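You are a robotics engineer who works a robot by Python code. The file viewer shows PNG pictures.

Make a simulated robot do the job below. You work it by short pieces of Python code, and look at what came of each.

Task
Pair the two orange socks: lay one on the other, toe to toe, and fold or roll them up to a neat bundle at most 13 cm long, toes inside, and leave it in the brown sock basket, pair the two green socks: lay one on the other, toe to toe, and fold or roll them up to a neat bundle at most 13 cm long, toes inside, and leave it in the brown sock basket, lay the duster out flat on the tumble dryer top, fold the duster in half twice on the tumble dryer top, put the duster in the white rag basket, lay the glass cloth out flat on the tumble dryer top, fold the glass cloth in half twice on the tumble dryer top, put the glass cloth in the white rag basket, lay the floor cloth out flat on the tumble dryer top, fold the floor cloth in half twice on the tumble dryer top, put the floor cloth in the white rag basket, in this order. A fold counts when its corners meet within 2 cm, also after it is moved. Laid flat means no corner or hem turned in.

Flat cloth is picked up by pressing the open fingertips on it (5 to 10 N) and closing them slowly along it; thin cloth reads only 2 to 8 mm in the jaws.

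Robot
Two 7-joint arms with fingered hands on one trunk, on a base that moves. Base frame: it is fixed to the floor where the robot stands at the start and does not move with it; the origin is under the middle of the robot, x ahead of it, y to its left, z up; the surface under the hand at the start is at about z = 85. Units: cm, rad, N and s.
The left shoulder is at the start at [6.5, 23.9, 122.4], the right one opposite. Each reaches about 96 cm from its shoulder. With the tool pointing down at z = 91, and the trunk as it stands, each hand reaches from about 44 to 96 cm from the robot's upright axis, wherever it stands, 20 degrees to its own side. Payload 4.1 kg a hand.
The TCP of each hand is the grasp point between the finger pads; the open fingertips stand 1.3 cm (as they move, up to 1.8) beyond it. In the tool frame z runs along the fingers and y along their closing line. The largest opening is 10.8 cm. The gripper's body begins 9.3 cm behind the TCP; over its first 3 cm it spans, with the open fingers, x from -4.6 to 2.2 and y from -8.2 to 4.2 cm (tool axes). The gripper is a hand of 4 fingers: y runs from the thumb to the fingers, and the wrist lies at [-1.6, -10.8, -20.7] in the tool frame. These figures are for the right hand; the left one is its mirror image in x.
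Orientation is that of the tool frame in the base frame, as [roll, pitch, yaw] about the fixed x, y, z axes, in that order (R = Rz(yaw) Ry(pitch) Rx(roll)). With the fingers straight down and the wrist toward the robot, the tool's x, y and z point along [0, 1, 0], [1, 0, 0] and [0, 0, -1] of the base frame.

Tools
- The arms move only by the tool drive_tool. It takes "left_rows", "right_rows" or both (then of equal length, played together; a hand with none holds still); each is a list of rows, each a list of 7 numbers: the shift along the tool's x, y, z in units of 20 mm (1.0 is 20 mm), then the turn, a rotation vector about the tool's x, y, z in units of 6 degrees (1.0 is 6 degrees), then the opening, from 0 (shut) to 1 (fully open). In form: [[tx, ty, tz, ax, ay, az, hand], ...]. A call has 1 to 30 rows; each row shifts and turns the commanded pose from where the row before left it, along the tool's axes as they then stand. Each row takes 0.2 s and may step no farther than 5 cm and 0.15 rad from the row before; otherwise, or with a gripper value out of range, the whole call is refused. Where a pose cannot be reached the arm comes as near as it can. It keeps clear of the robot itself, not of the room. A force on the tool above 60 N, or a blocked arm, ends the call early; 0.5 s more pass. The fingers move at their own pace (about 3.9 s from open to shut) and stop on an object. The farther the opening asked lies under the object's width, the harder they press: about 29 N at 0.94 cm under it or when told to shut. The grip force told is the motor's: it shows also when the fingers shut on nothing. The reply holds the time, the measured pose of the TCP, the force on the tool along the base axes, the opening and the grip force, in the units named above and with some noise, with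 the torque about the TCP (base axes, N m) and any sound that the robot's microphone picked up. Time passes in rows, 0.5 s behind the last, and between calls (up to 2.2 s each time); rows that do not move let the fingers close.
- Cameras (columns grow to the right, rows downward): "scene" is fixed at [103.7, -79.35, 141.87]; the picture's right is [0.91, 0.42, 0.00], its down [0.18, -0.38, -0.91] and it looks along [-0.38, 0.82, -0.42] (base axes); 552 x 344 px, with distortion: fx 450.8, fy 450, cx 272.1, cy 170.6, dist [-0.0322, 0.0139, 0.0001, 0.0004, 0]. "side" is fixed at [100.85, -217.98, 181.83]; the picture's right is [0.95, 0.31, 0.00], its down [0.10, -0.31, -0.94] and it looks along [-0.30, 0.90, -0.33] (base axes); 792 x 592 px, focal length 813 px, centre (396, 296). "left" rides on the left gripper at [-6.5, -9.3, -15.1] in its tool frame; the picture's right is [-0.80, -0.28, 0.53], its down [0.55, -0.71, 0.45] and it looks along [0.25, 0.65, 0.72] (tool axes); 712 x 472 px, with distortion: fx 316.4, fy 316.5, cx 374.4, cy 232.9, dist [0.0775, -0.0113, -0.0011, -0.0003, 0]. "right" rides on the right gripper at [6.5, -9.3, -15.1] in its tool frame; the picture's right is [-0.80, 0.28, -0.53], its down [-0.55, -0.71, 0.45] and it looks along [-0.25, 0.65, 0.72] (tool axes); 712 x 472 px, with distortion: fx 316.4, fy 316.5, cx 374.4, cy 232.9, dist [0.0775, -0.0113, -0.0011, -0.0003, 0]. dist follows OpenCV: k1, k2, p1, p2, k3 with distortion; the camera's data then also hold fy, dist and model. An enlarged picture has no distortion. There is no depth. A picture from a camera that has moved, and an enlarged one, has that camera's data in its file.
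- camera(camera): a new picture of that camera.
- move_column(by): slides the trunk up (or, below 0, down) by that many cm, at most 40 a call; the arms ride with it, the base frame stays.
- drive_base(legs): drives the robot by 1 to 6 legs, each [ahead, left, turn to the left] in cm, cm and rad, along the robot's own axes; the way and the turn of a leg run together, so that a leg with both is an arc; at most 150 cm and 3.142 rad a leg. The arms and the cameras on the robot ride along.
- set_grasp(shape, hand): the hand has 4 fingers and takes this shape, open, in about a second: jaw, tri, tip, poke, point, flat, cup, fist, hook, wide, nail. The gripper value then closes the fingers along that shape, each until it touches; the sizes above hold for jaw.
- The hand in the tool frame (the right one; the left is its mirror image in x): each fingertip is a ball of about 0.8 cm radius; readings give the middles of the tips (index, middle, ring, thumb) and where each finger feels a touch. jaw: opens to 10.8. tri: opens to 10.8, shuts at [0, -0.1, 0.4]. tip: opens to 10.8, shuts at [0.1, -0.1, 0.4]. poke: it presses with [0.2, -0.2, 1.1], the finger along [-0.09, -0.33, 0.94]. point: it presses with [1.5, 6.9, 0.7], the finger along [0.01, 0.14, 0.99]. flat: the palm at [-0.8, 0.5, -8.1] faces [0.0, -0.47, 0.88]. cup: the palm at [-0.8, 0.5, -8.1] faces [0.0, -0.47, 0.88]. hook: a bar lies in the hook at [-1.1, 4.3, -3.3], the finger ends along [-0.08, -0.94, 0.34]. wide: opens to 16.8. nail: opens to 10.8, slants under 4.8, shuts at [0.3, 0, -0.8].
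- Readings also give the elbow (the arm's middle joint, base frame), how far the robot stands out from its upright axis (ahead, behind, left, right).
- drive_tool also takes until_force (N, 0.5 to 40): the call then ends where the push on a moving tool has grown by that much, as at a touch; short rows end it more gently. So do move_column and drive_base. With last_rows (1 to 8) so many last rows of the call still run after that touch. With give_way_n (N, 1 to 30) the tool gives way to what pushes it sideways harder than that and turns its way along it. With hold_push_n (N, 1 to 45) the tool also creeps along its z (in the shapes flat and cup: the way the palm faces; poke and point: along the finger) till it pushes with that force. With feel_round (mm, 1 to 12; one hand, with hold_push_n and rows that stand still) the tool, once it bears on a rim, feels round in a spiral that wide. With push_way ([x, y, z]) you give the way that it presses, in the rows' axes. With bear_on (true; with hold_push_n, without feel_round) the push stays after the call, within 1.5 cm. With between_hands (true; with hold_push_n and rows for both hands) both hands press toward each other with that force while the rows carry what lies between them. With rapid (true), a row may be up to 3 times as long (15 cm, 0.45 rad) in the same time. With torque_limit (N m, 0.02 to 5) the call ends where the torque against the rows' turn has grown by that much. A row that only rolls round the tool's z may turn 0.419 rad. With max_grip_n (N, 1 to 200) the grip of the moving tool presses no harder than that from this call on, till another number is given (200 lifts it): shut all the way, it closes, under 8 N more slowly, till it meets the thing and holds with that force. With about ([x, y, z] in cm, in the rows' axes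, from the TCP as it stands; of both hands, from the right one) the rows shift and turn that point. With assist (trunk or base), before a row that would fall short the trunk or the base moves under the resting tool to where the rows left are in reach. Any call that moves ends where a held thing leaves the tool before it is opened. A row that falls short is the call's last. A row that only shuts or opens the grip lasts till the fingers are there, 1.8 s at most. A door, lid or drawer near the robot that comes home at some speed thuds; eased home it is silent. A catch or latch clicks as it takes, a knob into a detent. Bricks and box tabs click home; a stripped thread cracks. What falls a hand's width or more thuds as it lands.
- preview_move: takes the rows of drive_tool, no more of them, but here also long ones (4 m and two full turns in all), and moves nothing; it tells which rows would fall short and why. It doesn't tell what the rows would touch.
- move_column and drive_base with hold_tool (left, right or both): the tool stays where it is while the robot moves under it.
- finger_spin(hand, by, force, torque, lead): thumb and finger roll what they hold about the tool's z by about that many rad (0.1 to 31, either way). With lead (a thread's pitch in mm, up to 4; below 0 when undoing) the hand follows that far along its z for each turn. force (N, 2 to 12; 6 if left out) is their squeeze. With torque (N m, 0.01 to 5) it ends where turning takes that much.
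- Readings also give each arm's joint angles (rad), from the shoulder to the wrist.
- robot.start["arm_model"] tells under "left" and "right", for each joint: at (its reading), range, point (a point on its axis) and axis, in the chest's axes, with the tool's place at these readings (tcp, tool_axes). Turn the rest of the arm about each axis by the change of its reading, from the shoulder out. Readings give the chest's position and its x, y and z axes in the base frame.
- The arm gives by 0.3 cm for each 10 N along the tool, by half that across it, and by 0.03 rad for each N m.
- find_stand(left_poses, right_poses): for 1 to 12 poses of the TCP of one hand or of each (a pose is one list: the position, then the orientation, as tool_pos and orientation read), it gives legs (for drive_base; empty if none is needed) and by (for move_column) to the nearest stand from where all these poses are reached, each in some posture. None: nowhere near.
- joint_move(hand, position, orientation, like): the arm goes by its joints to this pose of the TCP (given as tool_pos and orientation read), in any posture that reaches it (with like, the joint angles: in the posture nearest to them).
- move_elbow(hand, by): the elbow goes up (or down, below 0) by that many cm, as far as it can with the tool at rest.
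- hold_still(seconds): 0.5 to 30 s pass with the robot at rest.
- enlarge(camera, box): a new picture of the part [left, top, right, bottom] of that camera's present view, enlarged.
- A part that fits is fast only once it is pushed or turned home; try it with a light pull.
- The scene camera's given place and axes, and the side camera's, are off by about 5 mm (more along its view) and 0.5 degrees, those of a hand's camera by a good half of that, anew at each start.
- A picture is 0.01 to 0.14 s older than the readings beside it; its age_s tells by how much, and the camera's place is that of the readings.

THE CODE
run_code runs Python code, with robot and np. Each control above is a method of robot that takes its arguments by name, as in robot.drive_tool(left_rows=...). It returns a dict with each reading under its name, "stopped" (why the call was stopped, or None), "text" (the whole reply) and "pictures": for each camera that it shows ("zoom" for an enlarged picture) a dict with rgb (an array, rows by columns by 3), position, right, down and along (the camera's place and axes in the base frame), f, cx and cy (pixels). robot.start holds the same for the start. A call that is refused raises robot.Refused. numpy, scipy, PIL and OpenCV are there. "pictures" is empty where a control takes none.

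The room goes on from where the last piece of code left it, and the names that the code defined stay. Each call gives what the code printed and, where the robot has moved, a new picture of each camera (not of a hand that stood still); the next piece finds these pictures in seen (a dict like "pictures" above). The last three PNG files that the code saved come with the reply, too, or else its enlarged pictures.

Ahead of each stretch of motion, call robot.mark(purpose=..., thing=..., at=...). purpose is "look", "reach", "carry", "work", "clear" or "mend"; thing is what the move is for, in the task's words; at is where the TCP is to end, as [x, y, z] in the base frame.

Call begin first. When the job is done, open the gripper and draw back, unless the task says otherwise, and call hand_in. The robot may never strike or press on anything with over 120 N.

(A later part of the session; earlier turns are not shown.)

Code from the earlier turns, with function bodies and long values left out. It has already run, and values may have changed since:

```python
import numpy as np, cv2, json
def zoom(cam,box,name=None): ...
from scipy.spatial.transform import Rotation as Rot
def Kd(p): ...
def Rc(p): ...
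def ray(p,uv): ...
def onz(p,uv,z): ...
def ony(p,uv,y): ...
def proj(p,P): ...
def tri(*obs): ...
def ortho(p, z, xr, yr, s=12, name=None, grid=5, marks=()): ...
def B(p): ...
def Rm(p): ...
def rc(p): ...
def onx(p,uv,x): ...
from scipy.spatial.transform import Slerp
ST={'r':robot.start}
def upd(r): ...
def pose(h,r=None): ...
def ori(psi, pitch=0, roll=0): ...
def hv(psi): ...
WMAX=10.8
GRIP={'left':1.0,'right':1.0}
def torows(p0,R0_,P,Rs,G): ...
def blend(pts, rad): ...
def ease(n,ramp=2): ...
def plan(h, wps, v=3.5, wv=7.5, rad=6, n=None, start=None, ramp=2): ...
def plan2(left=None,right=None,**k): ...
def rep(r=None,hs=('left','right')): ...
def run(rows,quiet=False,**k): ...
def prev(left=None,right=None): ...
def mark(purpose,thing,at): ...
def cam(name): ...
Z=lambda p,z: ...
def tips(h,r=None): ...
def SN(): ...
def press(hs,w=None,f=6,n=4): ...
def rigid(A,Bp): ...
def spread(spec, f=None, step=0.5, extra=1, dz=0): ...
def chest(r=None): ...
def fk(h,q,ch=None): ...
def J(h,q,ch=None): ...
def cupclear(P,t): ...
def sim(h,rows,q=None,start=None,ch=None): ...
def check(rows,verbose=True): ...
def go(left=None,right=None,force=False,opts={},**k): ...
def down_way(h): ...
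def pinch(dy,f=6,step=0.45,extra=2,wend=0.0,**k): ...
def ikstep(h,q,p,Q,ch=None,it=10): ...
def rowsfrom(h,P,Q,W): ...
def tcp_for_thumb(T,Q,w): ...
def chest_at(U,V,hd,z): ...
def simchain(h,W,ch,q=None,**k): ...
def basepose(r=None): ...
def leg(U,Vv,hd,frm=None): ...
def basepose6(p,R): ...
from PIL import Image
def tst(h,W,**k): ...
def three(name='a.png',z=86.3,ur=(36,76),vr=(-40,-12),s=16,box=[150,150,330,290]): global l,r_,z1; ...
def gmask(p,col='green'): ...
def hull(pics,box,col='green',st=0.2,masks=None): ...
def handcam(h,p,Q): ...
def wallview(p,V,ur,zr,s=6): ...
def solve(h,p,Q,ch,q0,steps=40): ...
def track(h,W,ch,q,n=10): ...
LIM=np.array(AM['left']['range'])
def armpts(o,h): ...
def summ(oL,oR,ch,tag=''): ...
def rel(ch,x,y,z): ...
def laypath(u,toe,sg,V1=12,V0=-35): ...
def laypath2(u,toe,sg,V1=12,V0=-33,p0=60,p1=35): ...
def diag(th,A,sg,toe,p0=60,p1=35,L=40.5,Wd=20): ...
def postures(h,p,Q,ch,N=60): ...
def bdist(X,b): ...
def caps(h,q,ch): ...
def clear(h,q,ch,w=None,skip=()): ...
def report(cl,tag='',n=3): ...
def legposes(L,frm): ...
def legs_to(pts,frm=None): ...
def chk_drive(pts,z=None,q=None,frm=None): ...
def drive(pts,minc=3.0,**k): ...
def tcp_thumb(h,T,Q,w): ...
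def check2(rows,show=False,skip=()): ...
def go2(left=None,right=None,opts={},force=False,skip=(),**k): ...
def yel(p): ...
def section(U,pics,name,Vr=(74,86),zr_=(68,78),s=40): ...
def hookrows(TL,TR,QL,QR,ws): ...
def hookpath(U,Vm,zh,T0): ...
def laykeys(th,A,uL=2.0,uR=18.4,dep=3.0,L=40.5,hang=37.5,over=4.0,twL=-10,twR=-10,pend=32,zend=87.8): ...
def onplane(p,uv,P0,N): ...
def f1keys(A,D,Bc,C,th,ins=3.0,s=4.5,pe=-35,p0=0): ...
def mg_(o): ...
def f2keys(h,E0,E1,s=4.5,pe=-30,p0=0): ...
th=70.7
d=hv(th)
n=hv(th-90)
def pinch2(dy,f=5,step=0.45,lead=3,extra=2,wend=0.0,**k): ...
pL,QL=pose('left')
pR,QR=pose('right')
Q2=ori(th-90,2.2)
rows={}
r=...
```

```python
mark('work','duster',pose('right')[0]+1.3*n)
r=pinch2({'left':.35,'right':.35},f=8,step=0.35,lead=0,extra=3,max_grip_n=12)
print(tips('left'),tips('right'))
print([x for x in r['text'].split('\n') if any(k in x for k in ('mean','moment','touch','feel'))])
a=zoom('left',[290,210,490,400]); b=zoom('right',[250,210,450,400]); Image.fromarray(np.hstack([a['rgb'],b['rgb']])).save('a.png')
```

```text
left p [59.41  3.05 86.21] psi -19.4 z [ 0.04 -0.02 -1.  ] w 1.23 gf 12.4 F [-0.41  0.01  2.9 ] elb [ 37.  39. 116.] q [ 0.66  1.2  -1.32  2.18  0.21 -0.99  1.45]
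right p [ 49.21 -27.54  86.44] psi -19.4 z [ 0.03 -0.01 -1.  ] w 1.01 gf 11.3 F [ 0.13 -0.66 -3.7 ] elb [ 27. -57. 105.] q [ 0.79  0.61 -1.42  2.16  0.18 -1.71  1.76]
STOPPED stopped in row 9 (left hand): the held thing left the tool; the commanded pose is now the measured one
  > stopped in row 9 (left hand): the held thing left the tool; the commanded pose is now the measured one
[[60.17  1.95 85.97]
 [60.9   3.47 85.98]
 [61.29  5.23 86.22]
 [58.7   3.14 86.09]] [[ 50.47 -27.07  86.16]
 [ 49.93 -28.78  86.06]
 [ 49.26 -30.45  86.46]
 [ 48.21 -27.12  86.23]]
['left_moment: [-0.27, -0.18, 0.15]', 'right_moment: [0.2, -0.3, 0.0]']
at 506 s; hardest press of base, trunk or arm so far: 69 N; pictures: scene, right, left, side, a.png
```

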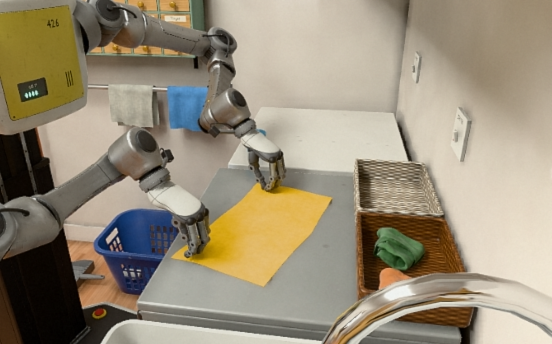

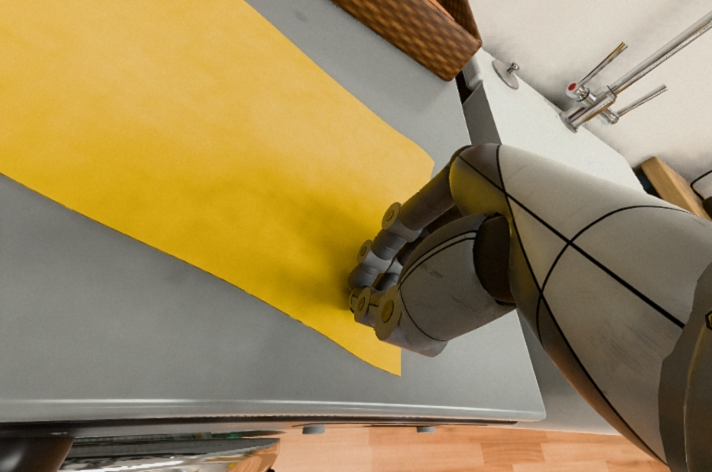

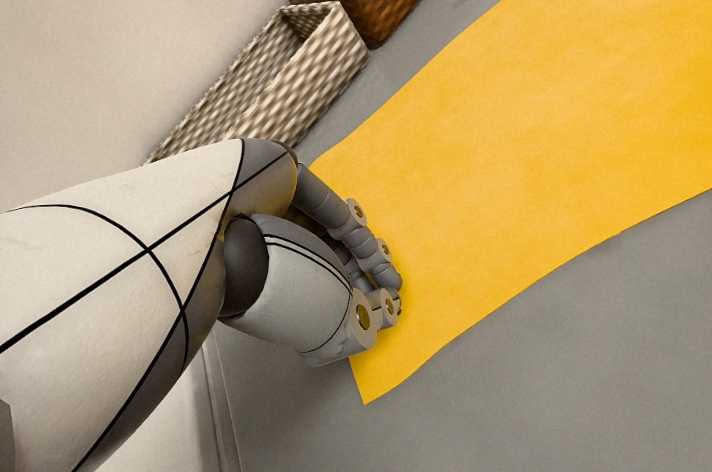

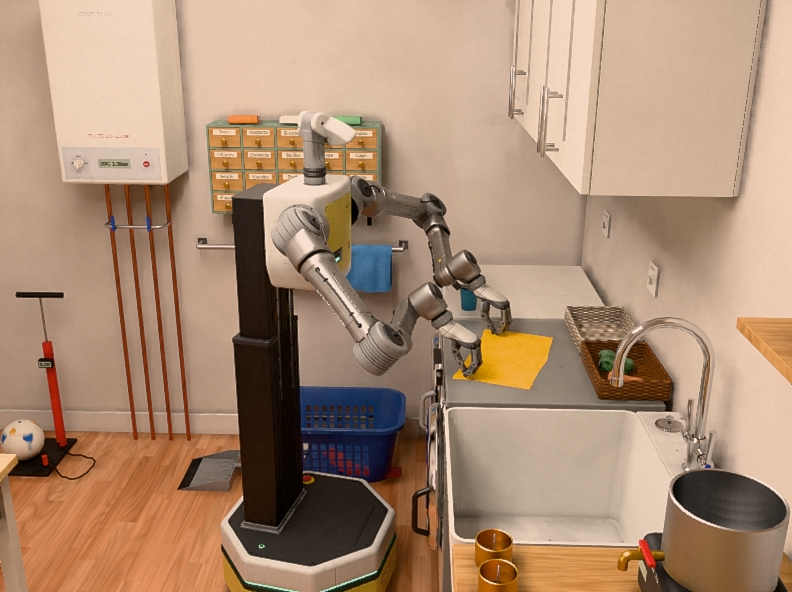

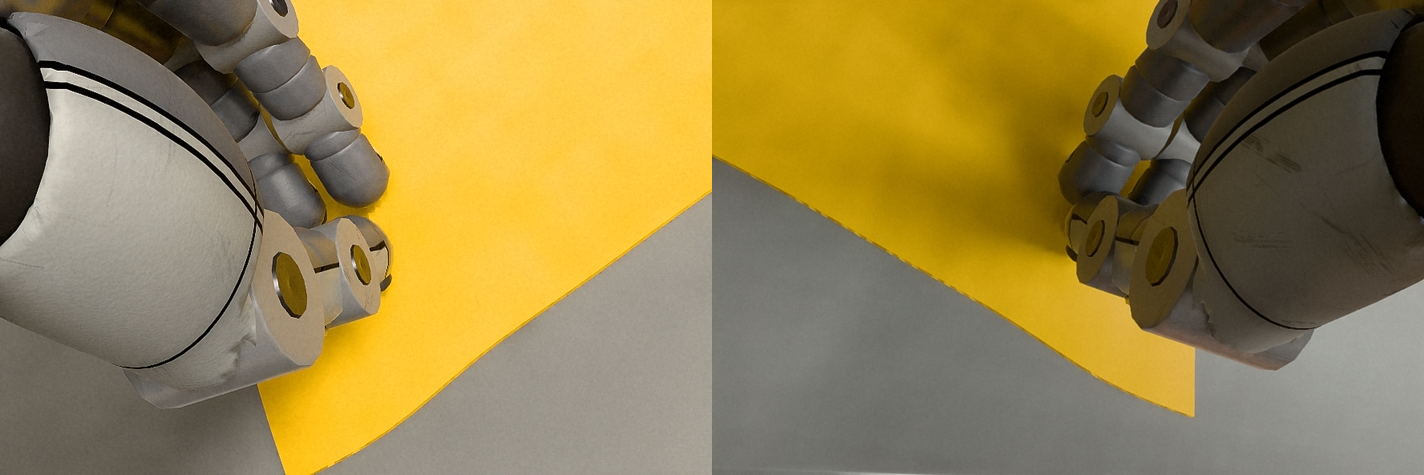

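```python
l=cam('left'); r_=cam('right'); z1=rc(zoom('scene',[165,160,365,310]))
Image.fromarray(np.hstack([ortho(l,85.2,(38,82),(-12,14),16,marks=tips('left'),grid=2),ortho(r_,85.2,(38,82),(-40,-14),16,marks=tips('right'),grid=2)])).save('a.png')
ortho(z1,85.2,(38,84),(-42,14),14,'b.png')
zoom('right',[0,380,560,472],'c.png')
```

```text
at 506 s; hardest press of base, trunk or arm so far: 69 N; pictures: a.png, b.png, c.png
```

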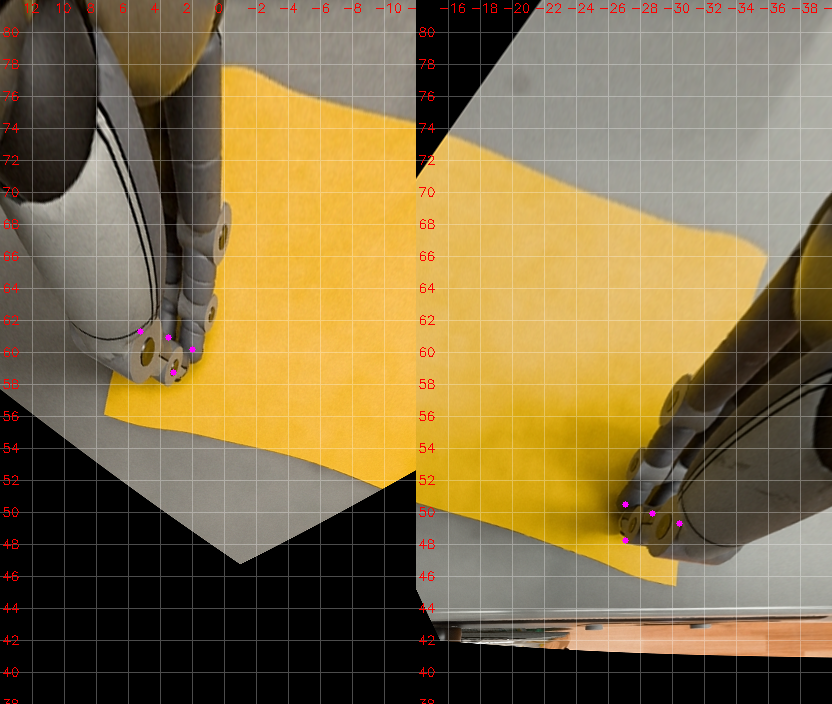

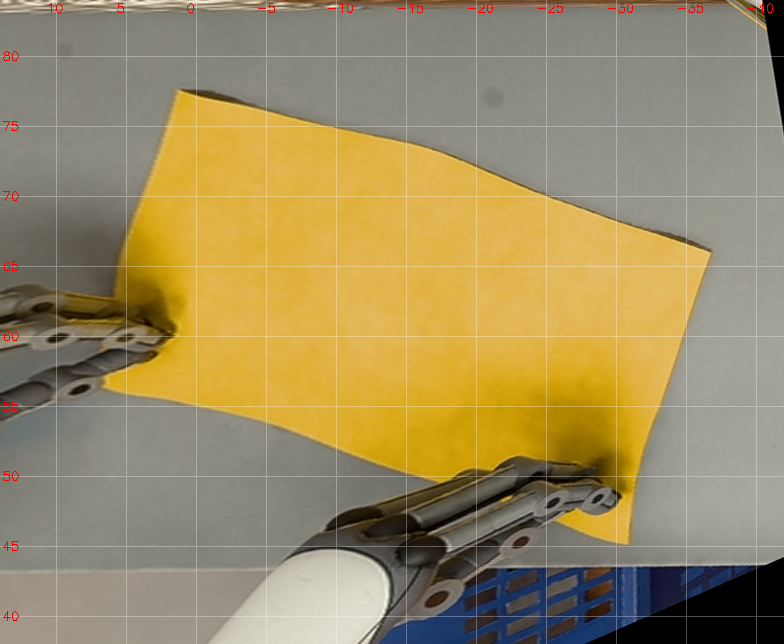

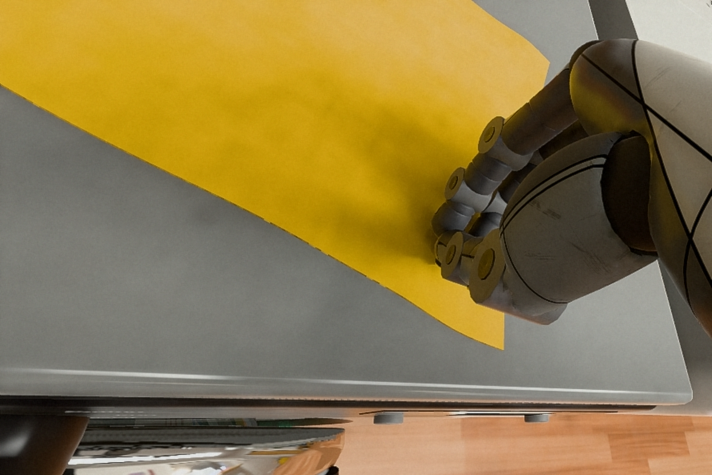

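```python
def tcpF(F,Q,w): return np.array(F,float)-(w/2+0.8)*Q[:,1]-0.4*Q[:,2]
cA,cB,cC,cD=[np.array([*x,85.]) for x in ((45.4,-30.2),(66.1,-35.9),(77.3,1.8),(56.1,7.5))]
th=74.1; d=hv(th); n=hv(th-90)
F0={'left':Z(cD-3.6*d+3.8*n,86),'right':Z(cA+3.6*d+3.8*n,86)}; sp=np.linalg.norm(F0['left']-F0['right'])
F1={'right':np.array([44.4,-27.8,86]),'left':np.array([44.4,-27.8+sp,86])}; print(F0,F1)
KK={}
for h in F0:
    v=F1[h][1]
    KK[h]=[(tcpF(F0[h],ori(th-90,0),6.5),ori(th-90,0)),(tcpF(F1[h],ori(0,32),6.5),ori(0,32)),(np.array([42.6,v,85.6]),ori(0,35)),(np.array([45.5,v,90.3]),ori(0,22)),(np.array([51,v,92.3]),ori(0,0)),(np.array([58.8,v,88.3]),ori(0,-42)),(np.array([64,v,90]),ori(0,-42))]
qL=np.array(ST['r']['left_joint angles']); qR=np.array(ST['r']['right_joint angles'])
for st in [(-8,-11,0),(-11,-11,0),(-13,-11,0),(-11,-13,-6),(-11,-13,-12)]:
    ch=chest_at(*st,126.7)
    a=track('left',KK['left'],ch,qL,n=8); b=track('right',KK['right'],ch,qR,n=8)
    print(st,'L %.1f %.2f j%d'%mg_(a[7:]),' R %.1f %.2f j%d'%mg_(b[7:]),a[15][1][3].round(0),b[15][1][3].round(0))
    for h,o in (('left',a),('right',b)): report([clear(h,x[0],ch,w=3) for x in o[7:]],h,4)
```

```text
{'left': array([58.77,  3.  , 86.  ]), 'right': array([ 50.04, -27.78,  86.  ])} {'right': array([ 44.4, -27.8,  86. ]), 'left': array([44.4 ,  4.19, 86.  ])}
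(-8, -11, 0) L 0.0 0.28 j4  R 0.0 0.26 j4 [ 12.  38. 101.] [ 17. -61. 105.]
  clear left machines 5.0, panel 6.5, baskets 9.6, doors 9.9
  clear right machines 6.0, panel 6.6, baskets 9.6, doors 9.9
(-11, -11, 0) L 1.2 0.33 j4  R 1.9 0.33 j4 [ 11.  37. 101.] [ 15. -61. 105.]
  clear left machines 5.0, panel 6.5, doors 9.9, baskets 10.6
  clear right machines 6.0, panel 6.6, doors 9.9, baskets 10.5
(-13, -11, 0) L 17.8 0.08 j4  R 10.5 0.33 j4 [ 10.  37. 101.] [ 13. -61. 105.]
  clear left machines 5.0, panel 6.5, doors 9.9, cup 11.9
  clear right machines 6.0, panel 6.6, doors 9.9, baskets 12.2
(-11, -13, -6) L 0.0 0.28 j4  R 10.6 0.38 j4 [ 12.  37. 103.] [ 14. -61. 104.]
  clear left machines 5.0, panel 6.5, baskets 9.6, doors 9.9
  clear right machines 6.0, panel 6.6, doors 9.9, baskets 12.9
(-11, -13, -12) L 0.0 0.22 j4  R 13.3 0.31 j4 [ 14.  37. 105.] [ 12. -61. 103.]
  clear left machines 5.0, panel 6.5, baskets 9.6, doors 9.9
  clear right machines 6.0, panel 6.6, doors 9.9, sink 12.8
at 506 s; hardest press of base, trunk or arm so far: 69 N; pictures: none, as the robot has not moved
```

```python
for st,z in [((0,-10.6,-12.5),126.7),((0,-10.6,-12.5),133),((-3,-11.5,0),126.7),((-3,-11.5,0),131),((-6,-11.5,0),126.7)]:
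    ch=chest_at(*st,z)
    a=track('left',KK['left'],ch,qL,n=8); b=track('right',KK['right'],ch,qR,n=8)
    print(st,z,'L %.1f %.2f j%d'%mg_(a[7:]),' R %.1f %.2f j%d'%mg_(b[7:]),a[15][1][3].round(0),b[15][1][3].round(0),a[15][0],b[15][0])
print(LIM)
```

```text
(0, -10.6, -12.5) 126.7 L 0.0 0.00 j4  R 0.0 0.21 j4 [ 22.  39. 102.] [ 17. -62. 103.] [ 0.11  0.94 -1.47  2.23 -0.98 -1.6   1.87] [ 0.62  0.76 -1.8   2.13 -0.77 -1.47  1.87]
(0, -10.6, -12.5) 133 L 0.0 0.15 j4  R 0.0 0.36 j4 [ 19.  37. 106.] [ 16. -60. 107.] [ 0.03  0.87 -1.4   2.03 -1.04 -1.47  1.97] [ 0.56  0.71 -1.81  1.93 -0.84 -1.38  1.98]
(-3, -11.5, 0) 126.7 L 0.0 0.17 j4  R 0.0 0.15 j4 [ 15.  38. 101.] [ 21. -62. 104.] [ 0.29  0.84 -1.46  2.15 -0.85 -1.41  1.77] [ 0.52  0.88 -1.73  2.16 -0.79 -1.56  1.93]
(-3, -11.5, 0) 131 L 0.0 0.27 j4  R 0.0 0.25 j4 [ 12.  37. 103.] [ 20. -61. 107.] [ 0.22  0.8  -1.41  2.01 -0.92 -1.31  1.82] [ 0.48  0.84 -1.73  2.03 -0.82 -1.51  2.01]
(-6, -11.5, 0) 126.7 L 0.0 0.23 j4  R 0.0 0.22 j4 [ 13.  38. 101.] [ 19. -62. 105.] [ 0.33  0.84 -1.42  2.11 -0.79 -1.37  1.76] [ 0.54  0.88 -1.66  2.12 -0.74 -1.5   1.93]
[[-1.15  2.97]
 [-0.4   2.57]
 [-2.57  2.57]
 [ 0.03  2.51]
 [-2.86  2.86]
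 [-2.01  2.01]
 [-3.    3.  ]]
at 506 s; hardest press of base, trunk or arm so far: 69 N; pictures: none, as the robot has not moved
```

```python
Q0=ori(th-90,0)
mark('mend','duster',tcpF(Z(F0['right'],86.6),Q0,6.5))
rows={}
for h in F0:
    p,Q=pose(h); e=tcpF(Z(F0[h],86.9),Q0,6.5); w0=ST['r'][h+'_width']
    P=[Z(p,87.0),Z(p,87.5)]+[Z(p+(e-p)*t,87.5-0.2*t) for t in np.linspace(0,1,9)[1:]]
    Qs=list(Slerp([0,1],Rot.from_matrix([Q,Q0]))(np.linspace(0,1,11)[1:]).as_matrix())
    rows.update(rowsfrom(h,P,Qs,[w0+0.05,w0+0.05]+[6.5]*8))
ok=check2(rows)
r=run(rows) if ok else None
if r and not r['stopped']:
    r=upd(robot.move_column(by=6,hold_tool='both')); rep(); print(chest()[0],tips('left'),tips('right'))
```

```text
chk left n 10 margin 0.19(j4) err 0.00 elb [ 36.  40. 117.] q [ 0.62  1.24 -1.33  2.32  0.19 -1.12  1.52]
  clear left machines 8.3, cup 11.9, panel 14.5
 chk right n 10 margin 0.26(j4) err 0.00 elb [ 26. -58. 105.] q [ 0.78  0.63 -1.44  2.26  0.19 -1.74  1.74]
  clear right machines 8.1, panel 11.0, sink 14.1
left p [54.8   4.05 87.15] psi -16.2 z [ 0.  0. -1.] w 6.5 gf 0.1 F [-0.56 -0.88  0.5 ] elb [ 36.  40. 116.] q [ 0.61  1.24 -1.31  2.32  0.19 -1.12  1.51]
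right p [ 46.13 -26.72  87.28] psi -15.8 z [ 0.01  0.   -1.  ] w 6.33 gf 0.0 F [ 1.9  -0.63 -4.7 ] elb [ 26. -58. 105.] q [ 0.79  0.63 -1.44  2.26  0.18 -1.74  1.74]
left p [54.81  4.12 87.04] psi -16.2 z [ 0.  0. -1.] w 6.5 gf 0.1 F [-0.87  0.24 -0.7 ] elb [ 35.  39. 119.] q [ 0.54  1.15 -1.35  2.17  0.07 -1.04  1.54]
right p [ 46.08 -26.69  87.2 ] psi -15.9 z [ 0.  0. -1.] w 6.33 gf 0.1 F [ 2.11 -1.73 -1.4 ] elb [ 24. -57. 109.] q [ 0.72  0.61 -1.51  2.12  0.08 -1.61  1.76]
[  0.83 -10.89 132.76] [[58.34  2.14 86.47]
 [58.87  4.05 86.68]
 [59.44  5.66 87.09]
 [50.98  5.67 86.7 ]] [[ 50.15 -26.86  86.83]
 [ 49.68 -28.67  86.77]
 [ 49.14 -30.45  87.13]
 [ 42.13 -25.99  86.79]]
at 510 s; hardest press of base, trunk or arm so far: 69 N; pictures: scene, right, left, side
```

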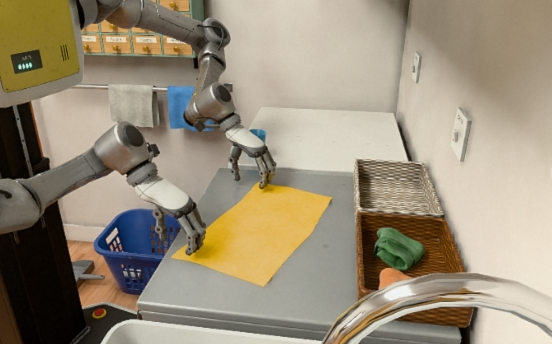

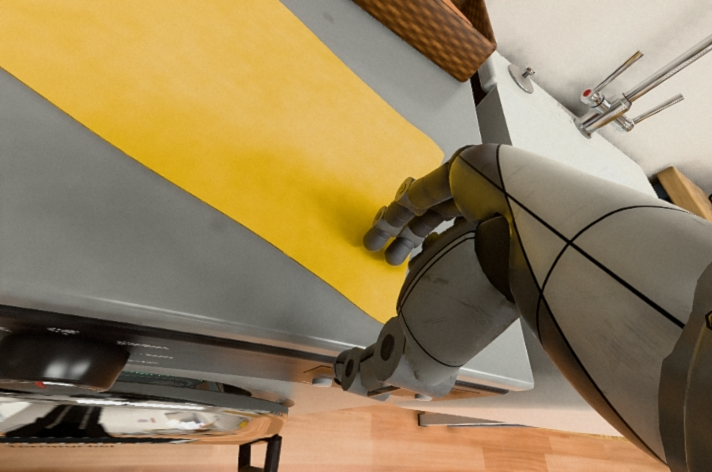

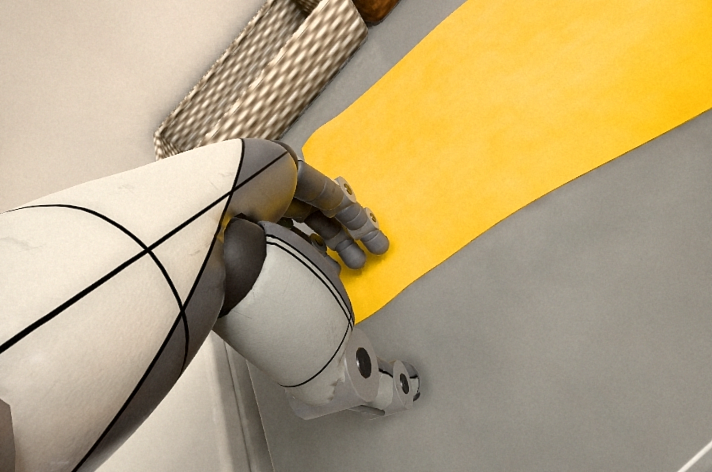

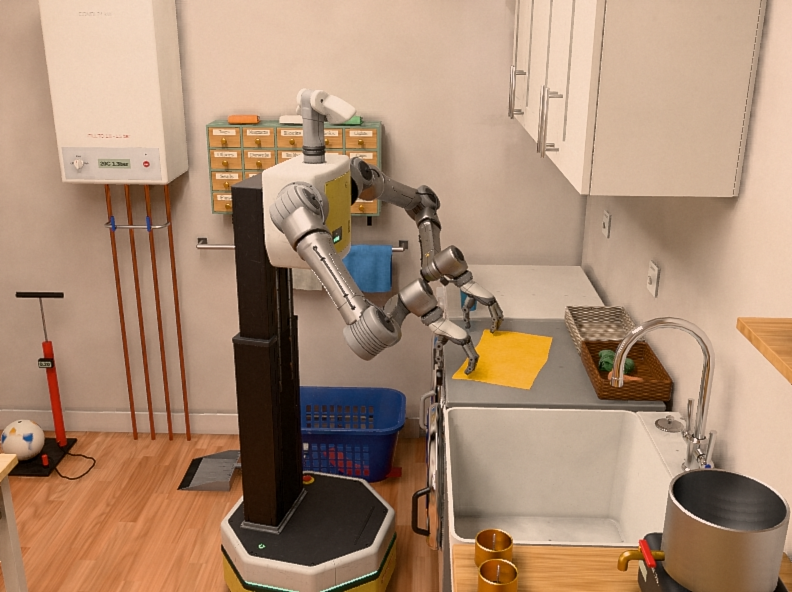

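```python
def Fpos(h): t=tips(h); return (t[0]+t[1])/2
def dragedge(Uf=44.6,Vr=None,th0=None,w=6.5,pend=32,N=15,lead=4,f=6,dry=False):
    FL,FR=Fpos('left'),Fpos('right'); dv=(FL-FR)[:2]; sp=np.linalg.norm(dv); a0=np.degrees(np.arctan2(dv[1],dv[0])); Vr=FR[1] if Vr is None else Vr
    ts=ease(N,2); rows={}
    for h in ('left','right'):
        p0,Q0=pose(h); F=Fpos(h); loc=Q0.T@(F-p0); ps0=np.degrees(np.arctan2(Q0[1,1],Q0[0,1])); P=[];Q=[]; t0=None
        Fs=[]
        for t in ts:
            fr=FR[:2]+(np.array([Uf,Vr])-FR[:2])*t; a=a0+(90-a0)*t
            Fs.append(Z(fr if h=='right' else fr+sp*hv(a)[:2],F[2]))
        i0=next(i for i,x in enumerate(Fs) if x[0]-(w+1.6)*0.99<41.9); i0=max(i0,2)
        for i,(t,x) in enumerate(zip(ts,Fs)):
            u=np.clip((i-i0+1)/(N-i0+1),0,1); q=ori(ps0+(90-a0)*t,-2+(pend+2)*u); Q.append(q); P.append(x-q@loc)
        q=ori(ps0,-2); P=[F-q@loc]*lead+P+[Fs[-1]-ori(ps0+90-a0,pend)@loc]; Q=[q]*lead+Q+[ori(ps0+90-a0,pend)]
        rows.update(rowsfrom(h,P,Q,[w]*len(P)))
    ok=check2(rows); t=robot.preview_move(**rows)['text']; print(t[:120], {k:np.abs(np.array(v))[:,:6].max(0).round(2) for k,v in rows.items()})
    if ok and 'every row' in t and not dry: return run(rows,hold_push_n=f)
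mark('work','duster',(41,-27.8,84.2))
r=dragedge(); print(tips('left'),tips('right'))
```

```text
chk left n 20 margin 0.15(j4) err 0.00 elb [ 22.  38. 107.] q [ 0.11  0.91 -1.52  2.07 -1.02 -1.55  2.  ]
  clear left machines 7.3, panel 7.4, doors 9.9
 chk right n 20 margin 0.36(j4) err 0.00 elb [ 17. -61. 107.] q [ 0.56  0.72 -1.81  1.98 -0.85 -1.42  1.96]
  clear right machines 7.3, panel 7.5, doors 10.0
every row is in reach
left fingertips at the last pose, as now bent (base frame): [[42.1, 15.2, 86.7], [41.6, 17.0, 86.7 {'left_rows': array([0.1 , 0.55, 0.19, 0.81, 0.05, 0.2 ]), 'right_rows': array([0.09, 0.21, 0.09, 0.4 , 0.08, 0.2 ])}
left p [40.93  4.14 84.03] psi 0.0 z [ 0.53  0.   -0.85] w 6.54 gf 0.1 F [ 0.17 -1.61  5.8 ] elb [ 21.  37. 106.] q [ 0.05  0.88 -1.45  2.04 -1.04 -1.51  1.98]
right p [ 41.12 -27.81  84.  ] psi -0.2 z [ 0.54  0.   -0.84] w 6.52 gf 0.1 F [ 3.29 -1.23  6.8 ] elb [ 15. -61. 106.] q [ 0.51  0.71 -1.76  1.93 -0.88 -1.37  1.95]
[[44.49  3.2  85.76]
 [44.43  5.2  85.82]
 [44.4   6.82 86.26]
 [37.64  4.55 81.55]] [[ 44.77 -26.9   85.87]
 [ 44.81 -28.8   85.86]
 [ 44.5  -30.61  86.06]
 [ 37.89 -28.21  81.61]]
at 515 s; hardest press of base, trunk or arm so far: 69 N; pictures: scene, right, left, side
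```

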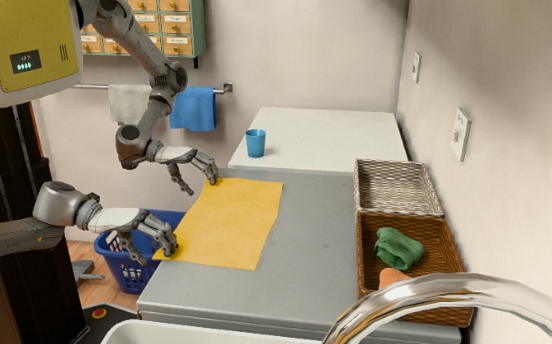

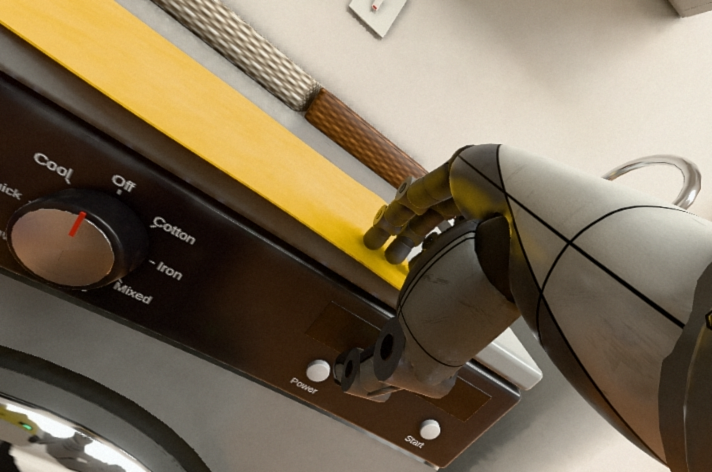

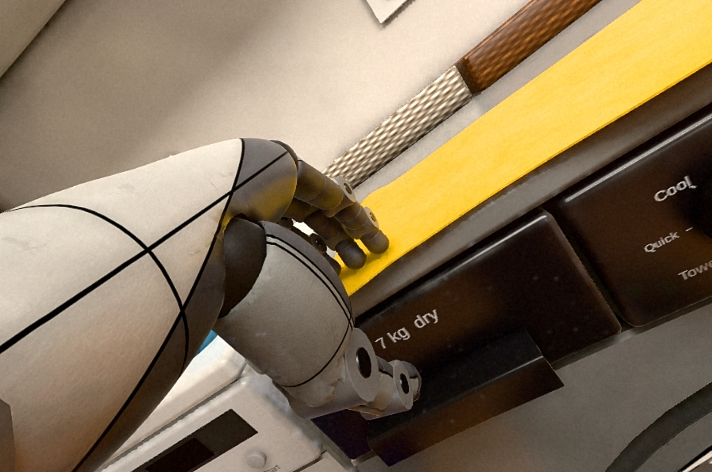

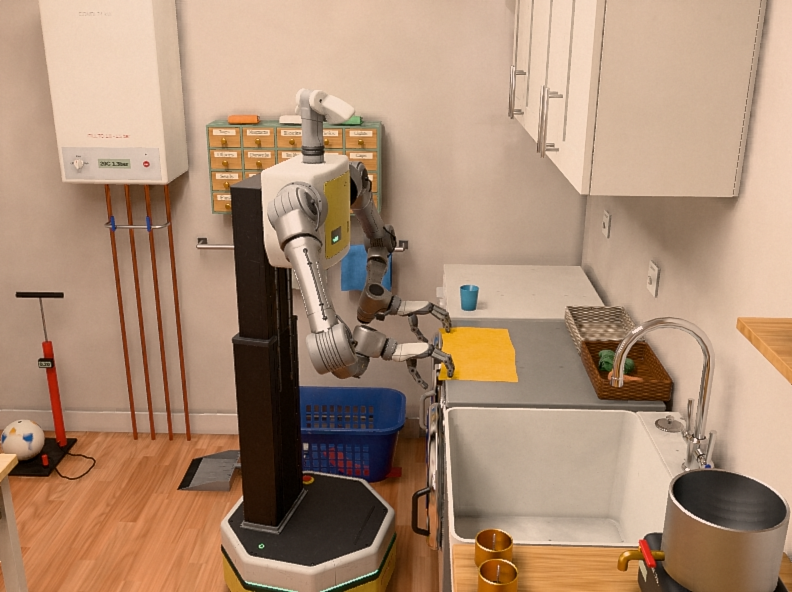

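```python
l=cam('left'); r_=cam('right'); z1=rc(zoom('scene',[130,160,330,290]))
Image.fromarray(np.hstack([ortho(l,85.1,(36,66),(-12,14),16,marks=tips('left'),grid=2),ortho(r_,85.1,(36,66),(-36,-10),16,marks=tips('right'),grid=2)])).save('a.png')
ortho(z1,85.15,(36,68),(-36,14),18,'b.png',grid=2)
a=zoom('left',[290,200,490,340]); b=zoom('right',[250,200,450,340]); Image.fromarray(np.hstack([a['rgb'],b['rgb']])).save('c.png'); print(l['position'],r_['position'])
```

```text
[24.95 -2.4  91.88] [ 25.12 -21.23  91.74]
at 515 s; hardest press of base, trunk or arm so far: 69 N; pictures: a.png, b.png, c.png
```

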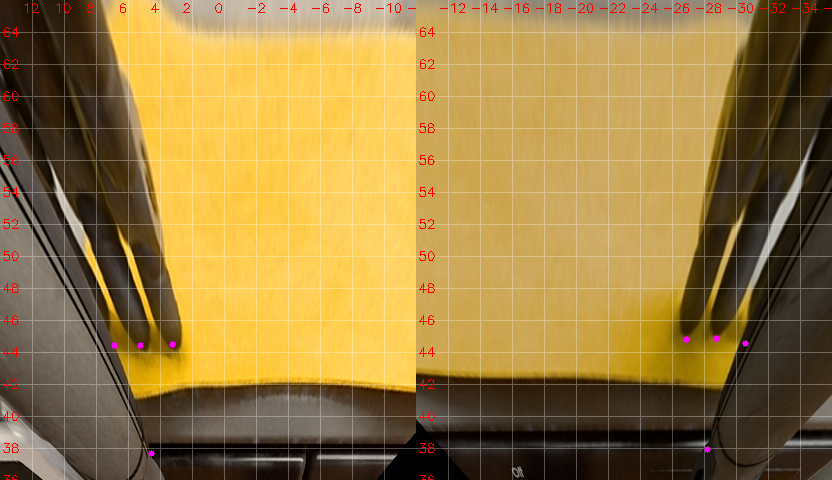

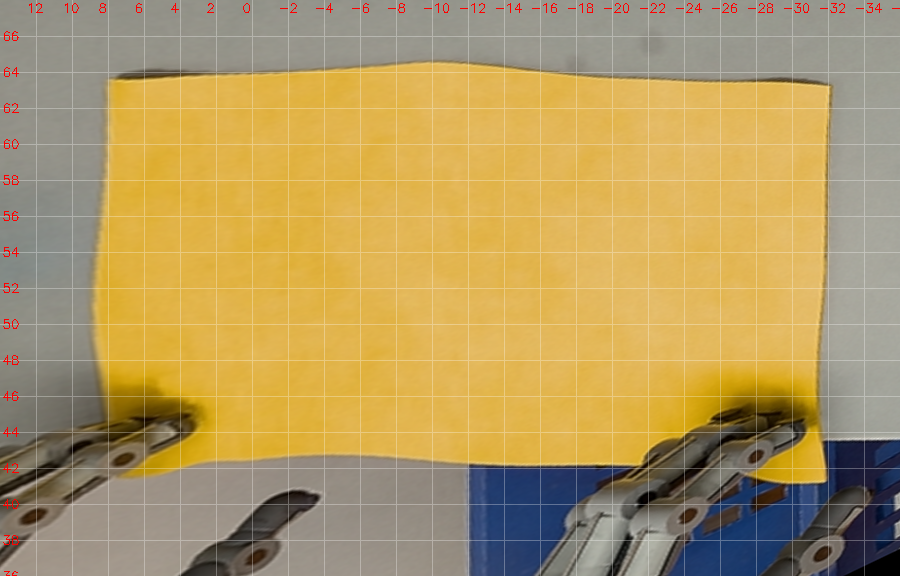

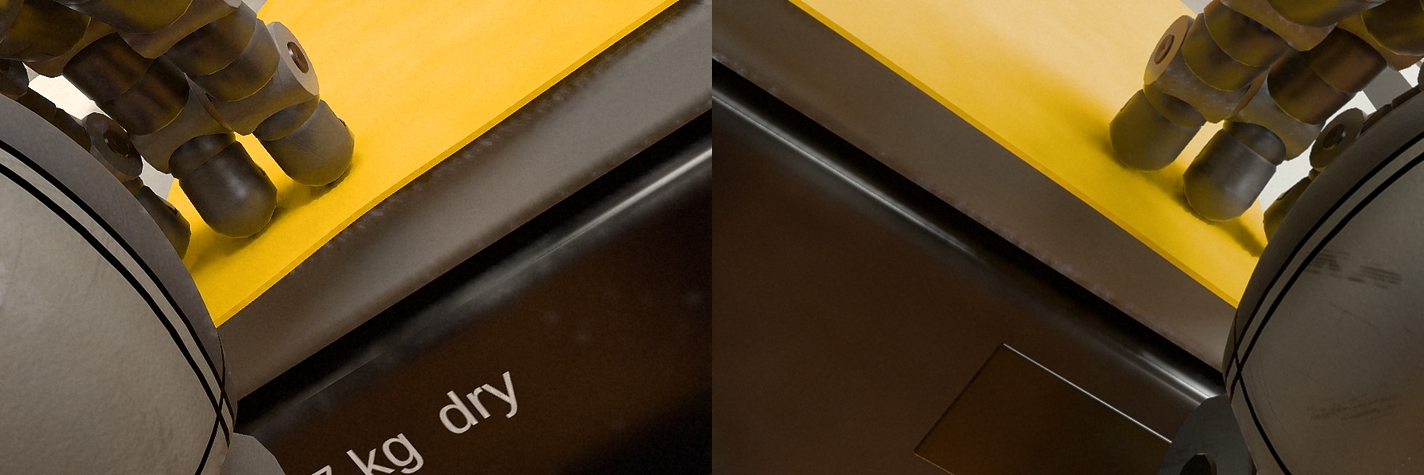

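```python
def closeedge(hs=('left','right'),Uf=43.3,pend=36,rise=0.6,N=12,grip=12):
    rows={}
    for h in hs:
        p0,Q0=pose(h); F=Fpos(h); w0=GRIP[h]*WMAX; ps=np.degrees(np.arctan2(Q0[1,1],Q0[0,1])); pi0=np.degrees(np.arcsin(Q0[2,1])); off=F-p0-Q0@[0,w0/2+.8,.4]
        P=[];Q=[];W=[]
        for i in range(1,N+1):
            w=w0*(1-i/N); u=min(1,i/7); q=ori(ps,pi0+(pend-pi0)*i/N); x=F-hv(ps)*(F[0]-Uf)/hv(ps)[0]*u+[0,0,rise*np.clip((i-8)/(N-8),0,1)]
            P.append(tcpF(x-off,q,max(w,0.3))); Q.append(q); W.append(w)
        rows.update(rowsfrom(h,P+P[-1:]*2,Q+Q[-1:]*2,W+[0,0]))
    t=robot.preview_move(**rows)['text']; print(t[:60])
    if 'every row' in t: return run(rows,max_grip_n=grip)
mark('work','duster',(42.4,-27.8,86.2))
r=closeedge(); print(tips('left'),tips('right'))
a=zoom('left',[270,200,490,370]); b=zoom('right',[240,200,460,370]); Image.fromarray(np.hstack([a['rgb'],b['rgb']])).save('c.png')
```

```text
every row is in reach
left fingertips at the last pose, as n
left p [42.47  4.14 86.42] psi -0.3 z [ 0.59 -0.   -0.81] w 0.0 gf 12.2 F [-0.34 -0.11  9.  ] elb [ 22.  38. 107.] q [ 0.08  0.9  -1.44  2.06 -1.08 -1.53  1.98]
right p [ 42.16 -27.8   85.87] psi -0.4 z [ 0.57 -0.   -0.82] w 0.22 gf 0.1 F [-0.27 -0.96 -3.2 ] elb [ 16. -61. 107.] q [ 0.53  0.71 -1.76  1.95 -0.9  -1.39  1.95]
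[[43.08  3.22 86.32]
 [43.2   5.17 86.32]
 [42.67  6.78 86.45]
 [41.92  4.02 85.55]] [[ 42.99 -26.85  85.96]
 [ 43.29 -28.86  86.23]
 [ 42.53 -30.6   86.01]
 [ 41.65 -27.66  85.17]]
at 519 s; hardest press of base, trunk or arm so far: 69 N; pictures: scene, right, left, side, c.png
```

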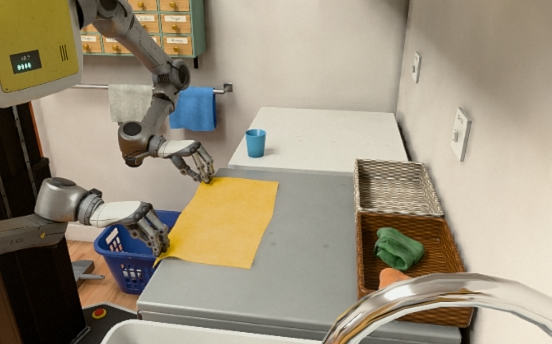

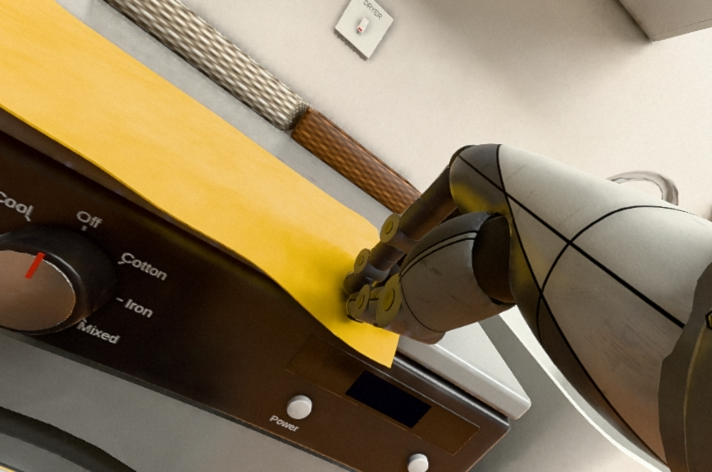

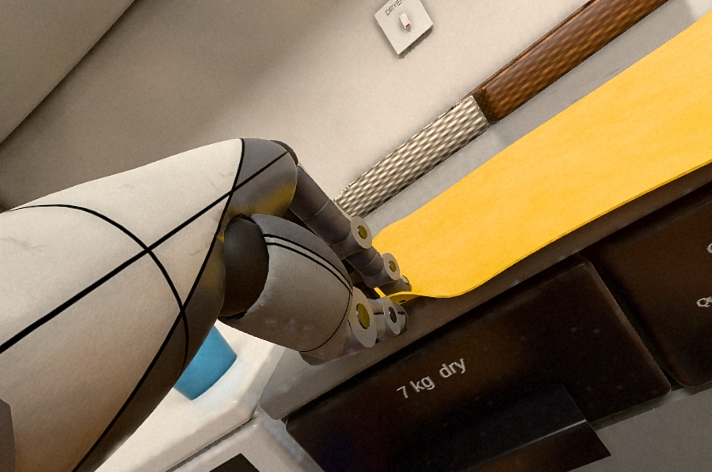

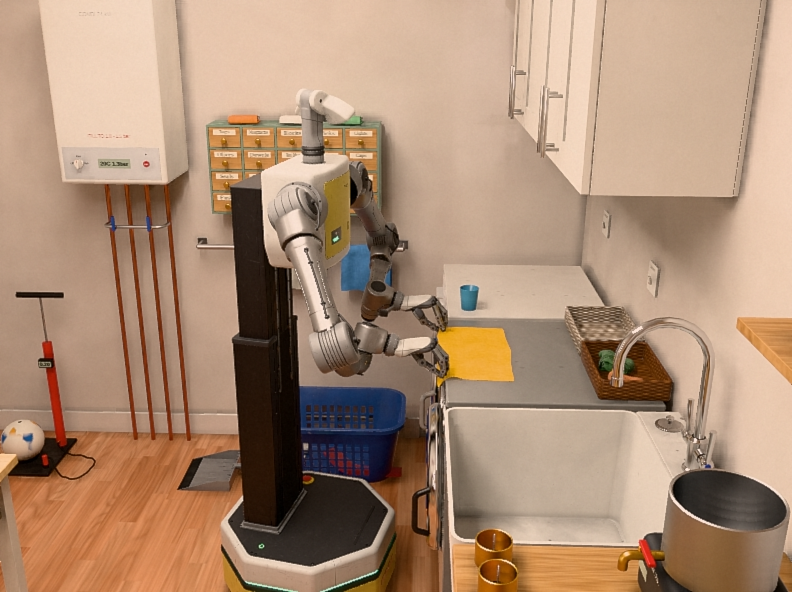

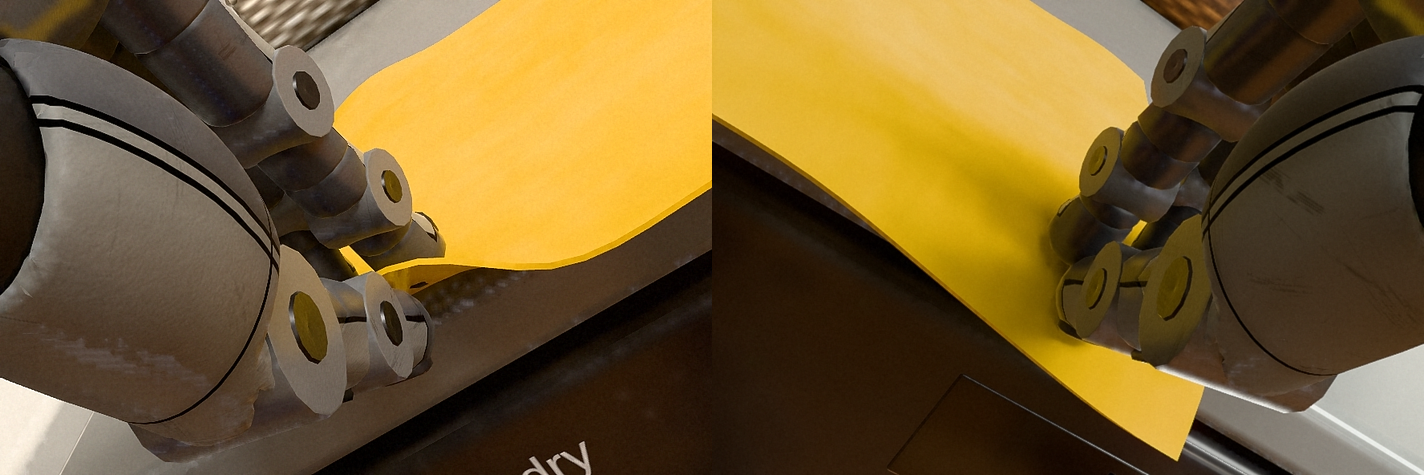

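```python
r_=cam('right'); z1=rc(zoom('scene',[135,235,205,280],'a.png')); z2=rc(zoom('side',[420,350,480,395],'b.png')); z3=rc(zoom('right',[220,220,460,400],'c.png'))
print(r_['position'],ST['r']['text'][:900])
```

```text
[ 25.84 -21.08  92.88] time: 518.9
left_tool_pos: [39.79, 15.41, 86.42]
left_orientation: [2.512, 0.001, 1.837]
left_contact_force: [-0.3, -0.2, 9.0]
left_mean force: [-0.01, -1.17, 7.01]
left_moment: [-0.18, 0.03, 0.04]
left_width: 0.0
left_grasp_force: 12.2
left_shape: jaw
left_fingertips: [[-0.92, 0.44, 0.45], [1.03, 0.53, 0.51], [2.64, 0.17, 0.08], [-0.12, -0.95, 0.38]]
left_joint angles: [0.077, 0.902, -1.442, 2.059, -1.08, -1.527, 1.976]
left_elbow: [10.6, 42.1, 106.7]
right_tool_pos: [48.08, -15.44, 85.87]
right_orientation: [2.529, -0.001, 1.837]
right_contact_force: [0.0, -1.0, -3.2]
right_mean force: [0.03, -1.01, -3.16]
right_moment: [0.28, -0.58, 0.01]
right_width: 0.22
right_grasp_force: 0.1
right_shape: jaw
right_fingertips: [[0.96, 0.73, 0.4], [-1.05, 1.14, 0.36], [-2.8, 0.4, 0.11], [0.14, -0.82, 0.28]]
right_joint angles: [0.534, 0.714, -1.759, 1.951, -0.899, -1.393, 1.946]
right_elbow: [31.8,
at 522 s; hardest press of base, trunk or arm so far: 69 N; pictures: a.png, b.png, c.png
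```

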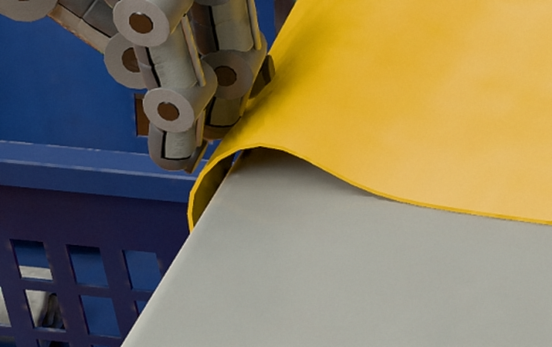

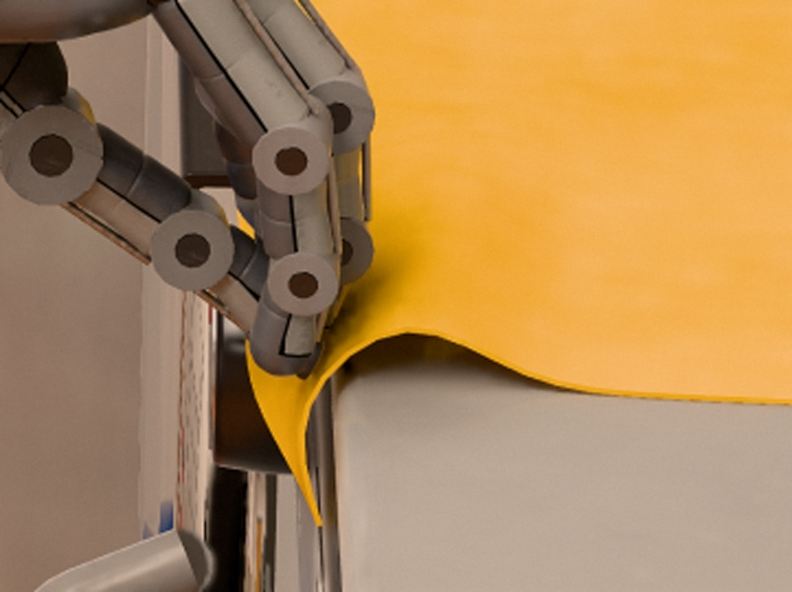

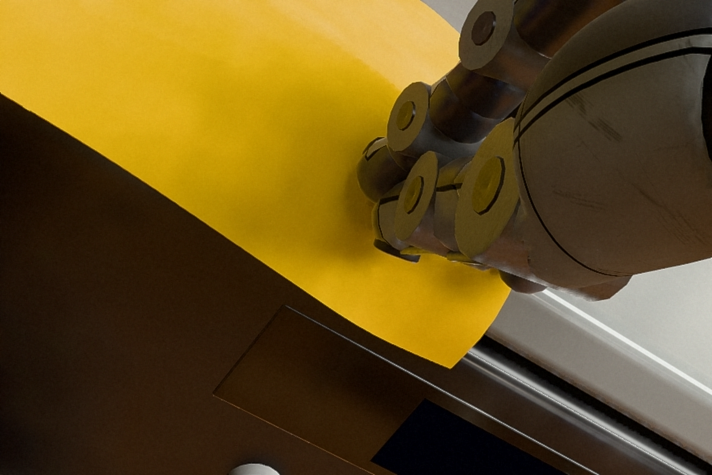

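```python
Q=ori(0,36); v=-27.7
Ts=[(41.2,85.6),(40.5,85.5),(39.8,85.2),(39.2,84.8),(38.7,84.3),(38.3,83.7),(38.1,83.1),(38.1,82.6),(38.2,82.2),(38.4,81.9),(38.7,81.7),(39.0,81.6),(39.0,81.6)]
ws=list(np.minimum(0.7+0.55*np.arange(13),6.6))
def thumbrows(h,Ts,ws,Q,v):
    P=[np.array([T[0],v,T[1]])+(w/2+0.85)*q[:,1]-0.33*q[:,2] for T,w,q in zip(Ts,ws,Q if isinstance(Q,list) else [Q]*len(ws))]
    return rowsfrom(h,P,Q,ws),P
rows,P=thumbrows('right',Ts,ws,Q,v)
print([round(float(p[2]+(w/2+.8)*Q[2,1]+.4*Q[2,2]),1) for p,w in zip(P,ws)])
mark('mend','duster',P[-1]); r=run(rows); print(tips('right'))
z1=rc(zoom('scene',[135,235,205,280],'a.png')); z2=rc(zoom('side',[415,350,475,395],'b.png'))
```

```text
[86.9, 87.1, 87.2, 87.1, 86.9, 86.6, 86.4, 86.2, 86.1, 86.1, 86.3, 86.4, 86.4]
right p [ 42.23 -27.66  84.32] psi 0.4 z [ 0.59 -0.   -0.8 ] w 6.85 gf 0.1 F [ 0.39 -0.84 -3.  ] elb [ 16. -60. 106.] q [ 0.52  0.7  -1.76  1.88 -0.94 -1.37  1.99]
[[ 45.88 -26.71  86.55]
 [ 45.85 -28.43  86.54]
 [ 45.7  -30.42  86.76]
 [ 39.08 -28.1   81.58]]
at 525 s; hardest press of base, trunk or arm so far: 69 N; pictures: scene, right, side, a.png, b.png
```

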